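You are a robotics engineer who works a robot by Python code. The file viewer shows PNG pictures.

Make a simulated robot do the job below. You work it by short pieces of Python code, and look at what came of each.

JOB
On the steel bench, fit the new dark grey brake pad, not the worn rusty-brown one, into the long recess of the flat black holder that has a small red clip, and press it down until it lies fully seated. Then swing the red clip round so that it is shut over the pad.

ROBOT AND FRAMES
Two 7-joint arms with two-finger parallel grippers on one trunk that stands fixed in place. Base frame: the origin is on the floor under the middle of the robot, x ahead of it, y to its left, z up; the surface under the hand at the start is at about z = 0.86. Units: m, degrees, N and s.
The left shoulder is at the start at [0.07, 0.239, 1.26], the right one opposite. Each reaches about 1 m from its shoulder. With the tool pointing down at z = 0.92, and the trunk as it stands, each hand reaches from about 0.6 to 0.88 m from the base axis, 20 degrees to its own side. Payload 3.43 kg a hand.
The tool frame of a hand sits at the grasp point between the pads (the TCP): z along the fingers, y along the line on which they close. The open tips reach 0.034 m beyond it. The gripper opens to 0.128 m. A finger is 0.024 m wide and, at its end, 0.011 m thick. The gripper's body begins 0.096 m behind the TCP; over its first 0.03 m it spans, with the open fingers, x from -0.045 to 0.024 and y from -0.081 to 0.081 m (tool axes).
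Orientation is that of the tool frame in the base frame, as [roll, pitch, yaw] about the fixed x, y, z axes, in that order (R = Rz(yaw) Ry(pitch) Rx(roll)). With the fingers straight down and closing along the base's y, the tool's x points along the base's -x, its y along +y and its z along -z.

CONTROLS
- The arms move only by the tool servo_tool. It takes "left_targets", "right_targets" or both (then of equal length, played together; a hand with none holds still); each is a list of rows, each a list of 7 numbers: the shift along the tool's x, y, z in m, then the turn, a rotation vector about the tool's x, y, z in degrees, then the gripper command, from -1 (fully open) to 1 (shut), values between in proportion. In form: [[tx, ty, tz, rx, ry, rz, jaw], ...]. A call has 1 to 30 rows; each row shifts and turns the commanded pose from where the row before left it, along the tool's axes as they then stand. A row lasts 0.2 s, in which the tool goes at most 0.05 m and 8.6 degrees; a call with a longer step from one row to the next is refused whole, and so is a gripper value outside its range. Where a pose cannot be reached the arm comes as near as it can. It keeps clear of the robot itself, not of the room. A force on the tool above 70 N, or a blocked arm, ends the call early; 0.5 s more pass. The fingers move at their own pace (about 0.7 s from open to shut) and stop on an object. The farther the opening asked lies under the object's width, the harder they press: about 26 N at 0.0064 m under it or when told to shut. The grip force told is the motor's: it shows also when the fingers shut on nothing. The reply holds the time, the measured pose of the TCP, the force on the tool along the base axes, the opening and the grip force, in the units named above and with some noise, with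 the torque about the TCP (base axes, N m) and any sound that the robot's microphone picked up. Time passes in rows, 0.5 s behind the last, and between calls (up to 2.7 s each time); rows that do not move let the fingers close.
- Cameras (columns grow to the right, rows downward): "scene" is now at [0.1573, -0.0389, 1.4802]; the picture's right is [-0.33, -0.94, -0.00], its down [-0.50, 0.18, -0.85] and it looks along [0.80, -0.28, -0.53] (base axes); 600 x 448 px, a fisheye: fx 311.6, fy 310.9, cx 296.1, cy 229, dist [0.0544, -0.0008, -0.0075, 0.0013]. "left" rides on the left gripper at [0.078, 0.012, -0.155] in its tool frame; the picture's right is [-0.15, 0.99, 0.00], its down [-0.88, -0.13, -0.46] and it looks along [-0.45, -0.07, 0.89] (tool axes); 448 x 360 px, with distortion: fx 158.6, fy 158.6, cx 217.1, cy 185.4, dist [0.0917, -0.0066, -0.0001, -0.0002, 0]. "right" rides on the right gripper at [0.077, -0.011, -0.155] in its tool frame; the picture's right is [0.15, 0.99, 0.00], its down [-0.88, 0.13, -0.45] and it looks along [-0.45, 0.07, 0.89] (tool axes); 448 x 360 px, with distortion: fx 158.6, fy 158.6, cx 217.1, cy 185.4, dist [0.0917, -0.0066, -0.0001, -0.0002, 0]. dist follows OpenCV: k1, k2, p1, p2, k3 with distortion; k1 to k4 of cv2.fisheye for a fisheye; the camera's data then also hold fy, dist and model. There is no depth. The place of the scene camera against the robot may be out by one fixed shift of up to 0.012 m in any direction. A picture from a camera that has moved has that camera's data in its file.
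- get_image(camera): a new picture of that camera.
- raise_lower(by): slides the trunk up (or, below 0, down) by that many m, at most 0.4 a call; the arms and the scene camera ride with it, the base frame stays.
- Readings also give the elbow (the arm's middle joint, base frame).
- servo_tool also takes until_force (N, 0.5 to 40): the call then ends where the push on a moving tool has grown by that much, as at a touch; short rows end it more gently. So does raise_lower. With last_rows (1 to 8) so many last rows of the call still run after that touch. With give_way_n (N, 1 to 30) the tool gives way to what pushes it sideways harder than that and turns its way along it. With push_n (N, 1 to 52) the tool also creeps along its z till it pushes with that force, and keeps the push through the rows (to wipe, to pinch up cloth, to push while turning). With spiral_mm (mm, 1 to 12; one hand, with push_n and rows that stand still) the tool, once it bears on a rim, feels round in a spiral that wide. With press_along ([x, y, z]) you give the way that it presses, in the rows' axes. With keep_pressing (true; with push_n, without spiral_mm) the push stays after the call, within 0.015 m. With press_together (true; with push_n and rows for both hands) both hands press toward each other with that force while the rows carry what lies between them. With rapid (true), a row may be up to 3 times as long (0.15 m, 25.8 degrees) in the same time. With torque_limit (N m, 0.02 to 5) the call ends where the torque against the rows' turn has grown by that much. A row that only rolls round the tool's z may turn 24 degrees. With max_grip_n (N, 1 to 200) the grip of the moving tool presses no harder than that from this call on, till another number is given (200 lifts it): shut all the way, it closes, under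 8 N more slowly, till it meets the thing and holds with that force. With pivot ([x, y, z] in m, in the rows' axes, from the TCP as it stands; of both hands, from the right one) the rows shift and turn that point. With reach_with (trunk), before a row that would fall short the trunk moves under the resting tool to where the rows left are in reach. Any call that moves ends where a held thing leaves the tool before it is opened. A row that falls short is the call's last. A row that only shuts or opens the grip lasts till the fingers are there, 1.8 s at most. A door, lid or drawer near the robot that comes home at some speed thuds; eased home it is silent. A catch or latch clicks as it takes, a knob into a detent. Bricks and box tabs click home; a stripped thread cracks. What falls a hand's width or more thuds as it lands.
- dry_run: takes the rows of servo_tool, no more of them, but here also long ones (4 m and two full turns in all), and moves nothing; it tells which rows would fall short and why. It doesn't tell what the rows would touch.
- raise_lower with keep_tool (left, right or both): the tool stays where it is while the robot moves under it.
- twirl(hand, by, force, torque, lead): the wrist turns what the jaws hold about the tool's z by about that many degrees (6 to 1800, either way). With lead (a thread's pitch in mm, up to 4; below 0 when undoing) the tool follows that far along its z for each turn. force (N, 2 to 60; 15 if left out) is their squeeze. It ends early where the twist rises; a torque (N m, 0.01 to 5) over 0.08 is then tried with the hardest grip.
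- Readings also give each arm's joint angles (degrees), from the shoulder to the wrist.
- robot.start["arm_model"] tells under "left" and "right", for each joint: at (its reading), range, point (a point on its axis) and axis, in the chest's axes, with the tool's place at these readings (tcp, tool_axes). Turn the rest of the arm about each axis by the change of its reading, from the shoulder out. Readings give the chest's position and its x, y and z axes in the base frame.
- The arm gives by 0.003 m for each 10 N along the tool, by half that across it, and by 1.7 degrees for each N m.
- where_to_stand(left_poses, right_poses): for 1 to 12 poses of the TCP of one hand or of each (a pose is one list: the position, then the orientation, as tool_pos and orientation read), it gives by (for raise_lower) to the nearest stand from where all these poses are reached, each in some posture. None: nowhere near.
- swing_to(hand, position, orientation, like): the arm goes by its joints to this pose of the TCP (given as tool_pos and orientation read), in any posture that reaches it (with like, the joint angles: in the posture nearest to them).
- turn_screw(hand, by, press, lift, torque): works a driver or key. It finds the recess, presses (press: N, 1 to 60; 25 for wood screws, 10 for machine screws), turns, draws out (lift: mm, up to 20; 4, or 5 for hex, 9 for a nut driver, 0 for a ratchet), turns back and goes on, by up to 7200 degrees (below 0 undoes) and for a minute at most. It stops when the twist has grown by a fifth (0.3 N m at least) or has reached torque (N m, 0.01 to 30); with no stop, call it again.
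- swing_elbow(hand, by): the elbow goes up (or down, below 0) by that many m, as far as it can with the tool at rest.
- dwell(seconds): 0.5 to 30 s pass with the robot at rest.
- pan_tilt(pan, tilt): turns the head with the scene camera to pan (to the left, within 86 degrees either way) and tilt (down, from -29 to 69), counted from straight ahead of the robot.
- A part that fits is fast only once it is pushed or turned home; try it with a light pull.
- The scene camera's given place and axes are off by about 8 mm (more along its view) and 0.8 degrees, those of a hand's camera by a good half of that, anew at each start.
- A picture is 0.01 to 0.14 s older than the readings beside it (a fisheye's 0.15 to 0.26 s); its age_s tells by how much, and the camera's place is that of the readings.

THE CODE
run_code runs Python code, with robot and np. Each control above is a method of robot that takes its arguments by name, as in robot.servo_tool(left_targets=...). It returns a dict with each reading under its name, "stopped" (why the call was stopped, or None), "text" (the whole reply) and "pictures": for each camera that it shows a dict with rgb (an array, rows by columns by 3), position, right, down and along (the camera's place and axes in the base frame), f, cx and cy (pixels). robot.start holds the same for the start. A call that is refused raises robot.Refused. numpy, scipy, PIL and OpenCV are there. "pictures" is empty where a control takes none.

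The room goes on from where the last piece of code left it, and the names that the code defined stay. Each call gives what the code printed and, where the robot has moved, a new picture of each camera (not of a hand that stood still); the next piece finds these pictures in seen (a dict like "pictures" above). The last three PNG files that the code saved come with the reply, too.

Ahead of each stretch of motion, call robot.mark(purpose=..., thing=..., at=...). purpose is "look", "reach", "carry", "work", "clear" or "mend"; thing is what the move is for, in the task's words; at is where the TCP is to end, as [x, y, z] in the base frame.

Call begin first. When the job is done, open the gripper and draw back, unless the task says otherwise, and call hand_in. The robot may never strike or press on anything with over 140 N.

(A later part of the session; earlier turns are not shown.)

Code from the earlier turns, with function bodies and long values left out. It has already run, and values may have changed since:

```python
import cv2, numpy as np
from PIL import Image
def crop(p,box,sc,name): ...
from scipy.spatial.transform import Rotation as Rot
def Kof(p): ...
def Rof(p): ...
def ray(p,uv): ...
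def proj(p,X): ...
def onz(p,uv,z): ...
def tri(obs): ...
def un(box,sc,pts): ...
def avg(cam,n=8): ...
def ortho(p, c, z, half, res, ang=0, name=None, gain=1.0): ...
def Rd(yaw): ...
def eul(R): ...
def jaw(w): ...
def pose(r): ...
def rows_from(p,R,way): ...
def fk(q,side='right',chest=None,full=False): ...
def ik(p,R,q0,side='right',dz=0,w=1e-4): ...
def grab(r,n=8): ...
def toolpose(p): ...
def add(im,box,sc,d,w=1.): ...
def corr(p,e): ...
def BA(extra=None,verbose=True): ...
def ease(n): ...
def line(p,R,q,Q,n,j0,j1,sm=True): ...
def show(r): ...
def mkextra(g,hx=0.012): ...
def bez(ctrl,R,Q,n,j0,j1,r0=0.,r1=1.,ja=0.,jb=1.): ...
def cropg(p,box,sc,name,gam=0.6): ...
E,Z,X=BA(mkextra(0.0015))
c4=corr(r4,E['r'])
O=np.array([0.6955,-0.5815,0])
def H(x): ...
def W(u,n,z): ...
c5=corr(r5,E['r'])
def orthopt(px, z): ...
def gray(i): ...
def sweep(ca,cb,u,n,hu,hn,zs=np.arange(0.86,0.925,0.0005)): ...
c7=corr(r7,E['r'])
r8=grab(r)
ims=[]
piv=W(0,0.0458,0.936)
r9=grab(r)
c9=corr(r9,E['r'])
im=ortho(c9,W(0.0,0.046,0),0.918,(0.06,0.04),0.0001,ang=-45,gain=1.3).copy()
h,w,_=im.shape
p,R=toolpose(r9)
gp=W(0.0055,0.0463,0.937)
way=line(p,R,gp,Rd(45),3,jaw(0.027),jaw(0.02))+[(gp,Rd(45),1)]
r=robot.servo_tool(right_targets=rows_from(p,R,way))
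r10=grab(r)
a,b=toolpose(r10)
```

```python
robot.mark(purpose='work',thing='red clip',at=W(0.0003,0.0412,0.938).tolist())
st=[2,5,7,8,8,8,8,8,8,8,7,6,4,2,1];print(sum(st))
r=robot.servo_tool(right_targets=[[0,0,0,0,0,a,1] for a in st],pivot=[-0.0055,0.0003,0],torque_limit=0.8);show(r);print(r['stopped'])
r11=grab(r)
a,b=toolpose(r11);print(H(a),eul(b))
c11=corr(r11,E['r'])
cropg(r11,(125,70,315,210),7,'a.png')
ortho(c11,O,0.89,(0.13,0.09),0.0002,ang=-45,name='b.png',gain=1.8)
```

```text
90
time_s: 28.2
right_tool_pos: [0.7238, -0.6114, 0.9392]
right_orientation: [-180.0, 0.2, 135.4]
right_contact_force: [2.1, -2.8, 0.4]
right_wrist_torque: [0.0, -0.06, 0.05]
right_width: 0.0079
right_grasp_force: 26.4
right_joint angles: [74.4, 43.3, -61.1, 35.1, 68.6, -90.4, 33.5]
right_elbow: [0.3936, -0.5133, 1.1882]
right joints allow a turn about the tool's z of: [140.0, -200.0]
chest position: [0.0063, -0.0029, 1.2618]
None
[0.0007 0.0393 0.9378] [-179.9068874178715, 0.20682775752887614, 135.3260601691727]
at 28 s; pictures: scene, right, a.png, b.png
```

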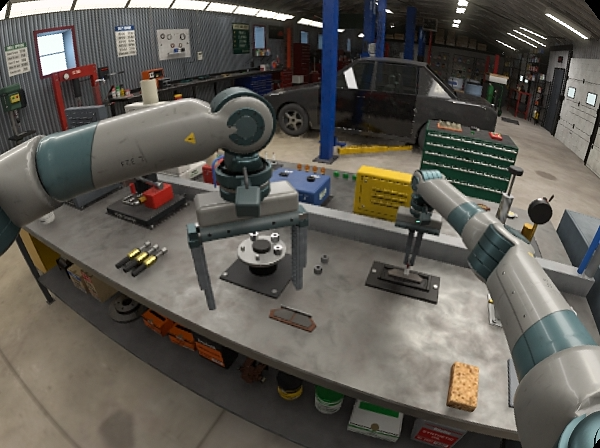

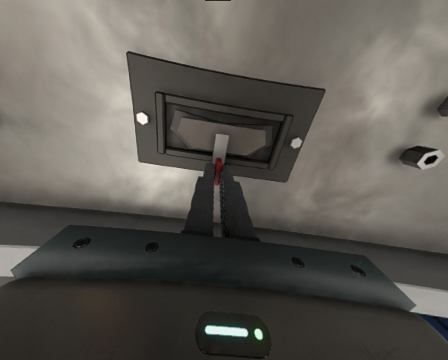

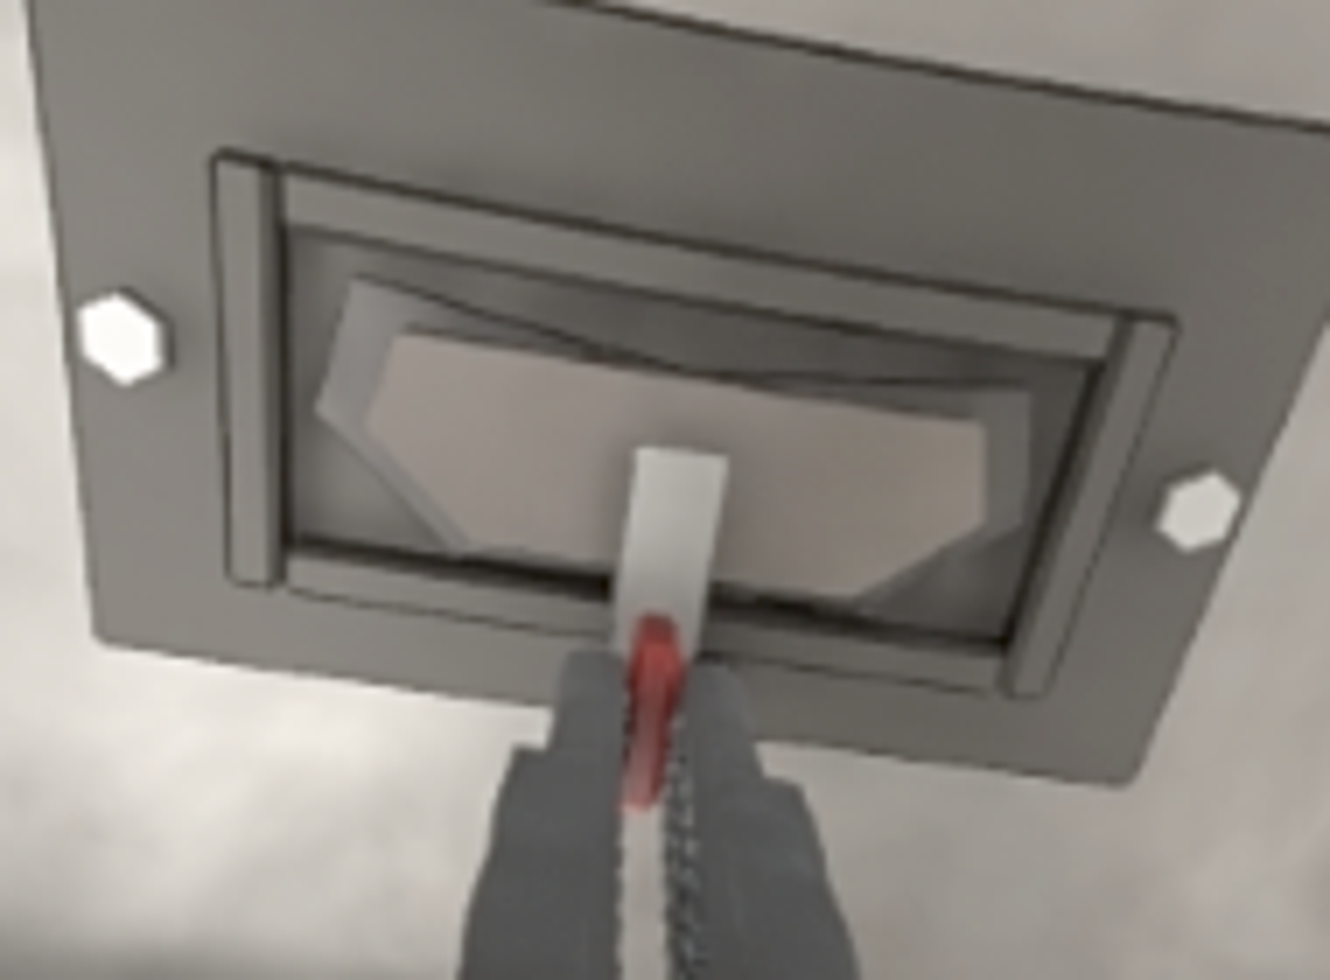

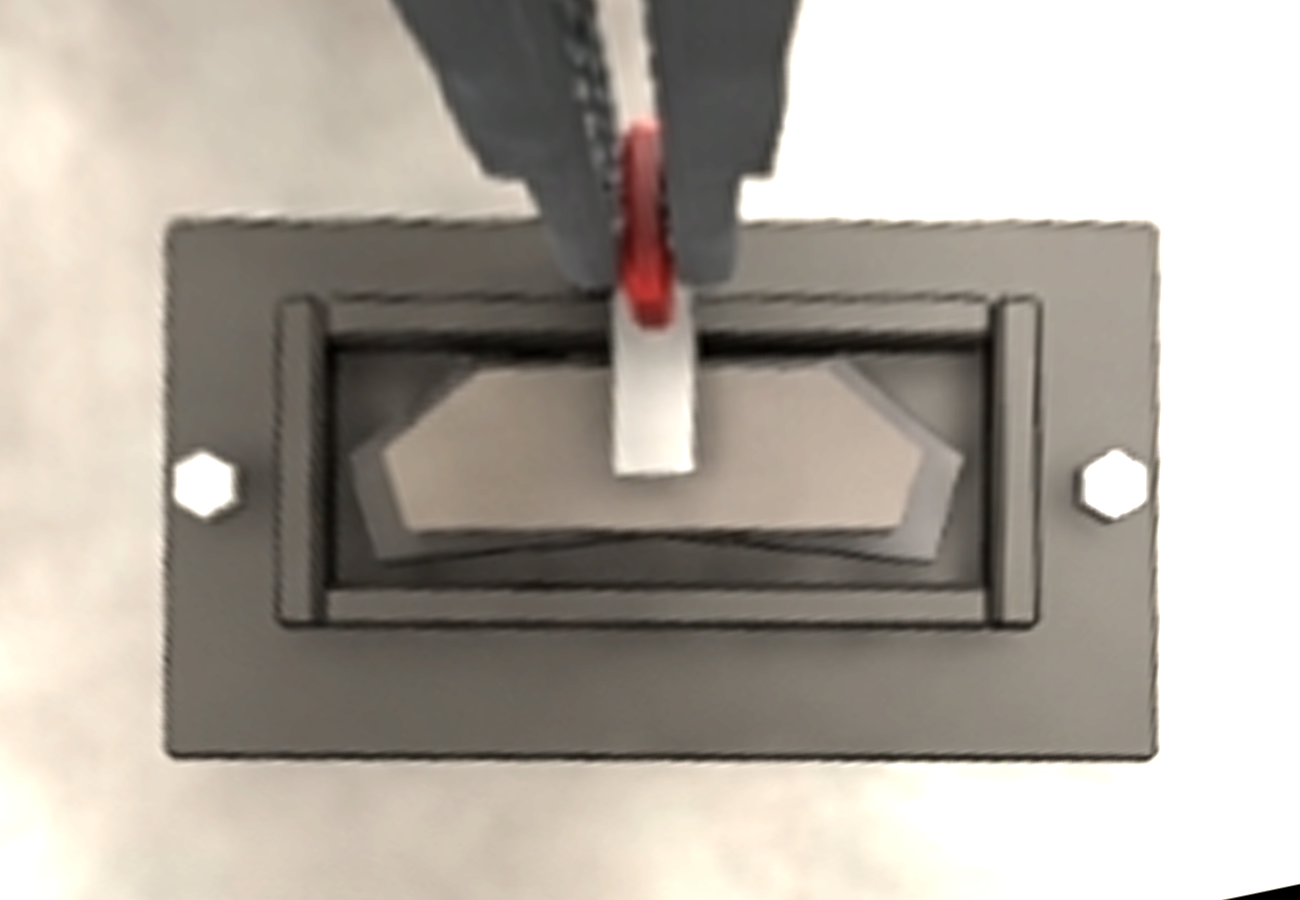

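```python
p,R=toolpose(r11)
t=W(0,-0.03,1.04)
robot.mark(purpose='clear',thing='red clip',at=t.tolist())
way=[(p,R,jaw(0.03))]+bez([p,p+[0,0,0.06],t],R,R,8,jaw(0.03),-1)
rows=rows_from(p,R,way)
d=robot.dry_run(right_targets=rows);print(d['text'])
if 'every row' in d['text']:
    r=robot.servo_tool(right_targets=rows);show(r)
    r12=grab(r);s12=avg('scene')
    ortho(corr(r12,E['r']),O,0.89,(0.13,0.09),0.00025,ang=-45,name='a.png',gain=1.8)
    crop(s12,(250,235,460,385),6,'b.png')
```

```text
every row is in reach
time_s: 31.4
right_tool_pos: [0.6748, -0.561, 1.0415]
right_orientation: [179.9, 0.0, 135.2]
right_contact_force: [-0.5, -0.2, -1.0]
right_wrist_torque: [0.01, 0.01, 0.01]
right_width: 0.1278
right_grasp_force: 0.0
right_joint angles: [76.4, 54.5, -60.1, 66.1, 74.8, -103.2, 52.5]
right_elbow: [0.3363, -0.5738, 1.2107]
right joints allow a turn about the tool's z of: [120.0, -220.0]
chest position: [0.0058, -0.0018, 1.2598]
at 31 s; pictures: scene, right, a.png, b.png
```

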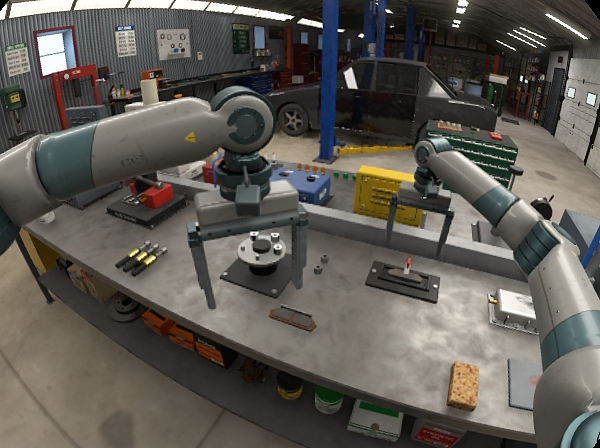

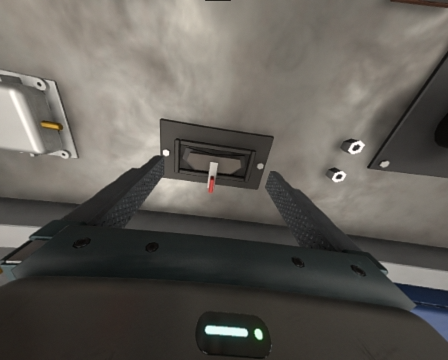

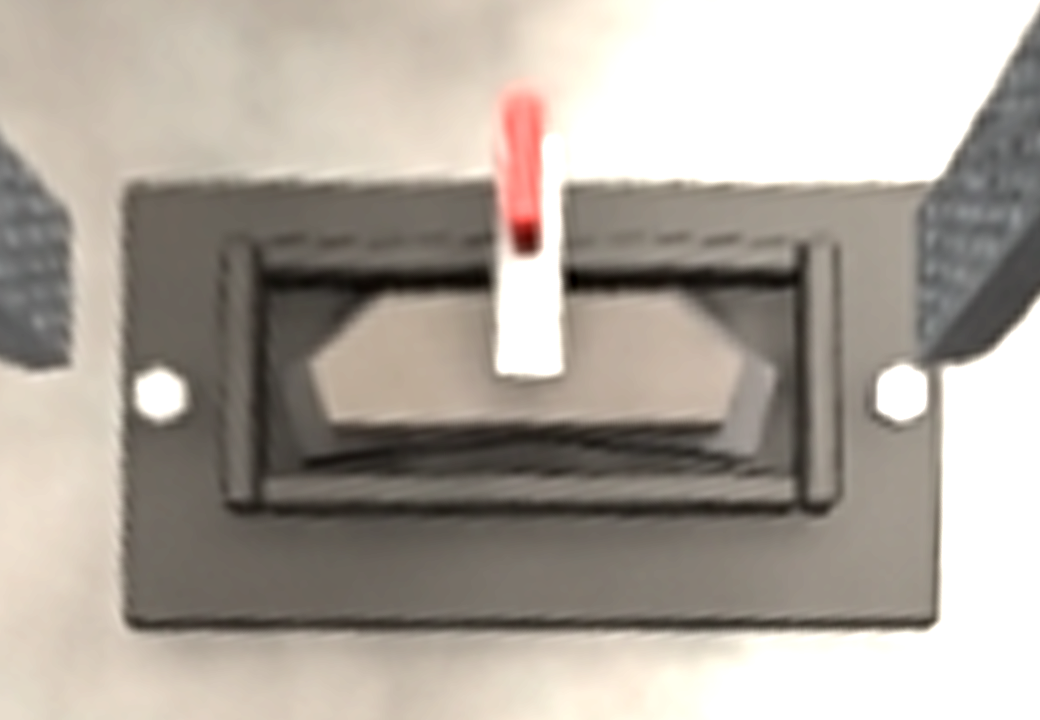

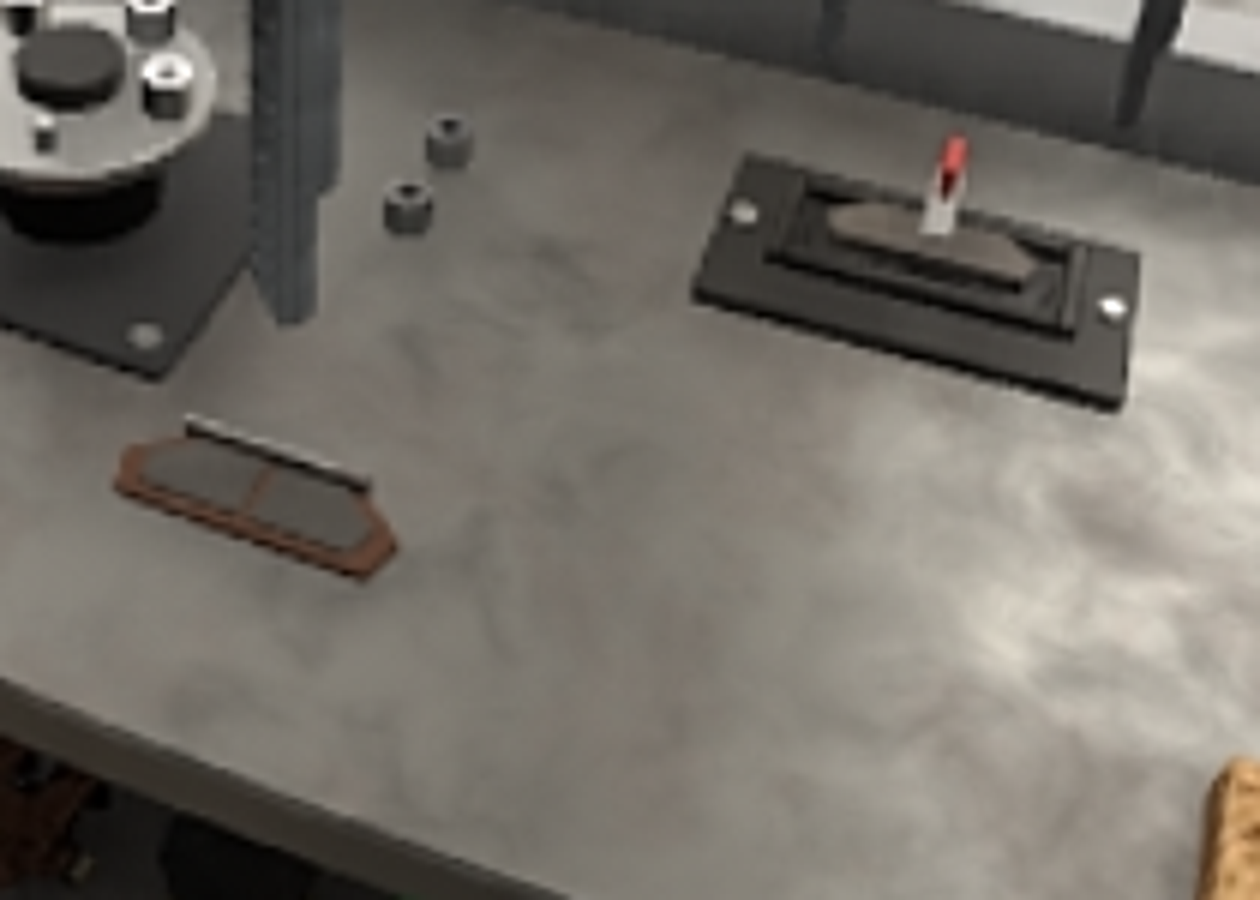

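Request:
hand_in()

```text
Handed in.
```

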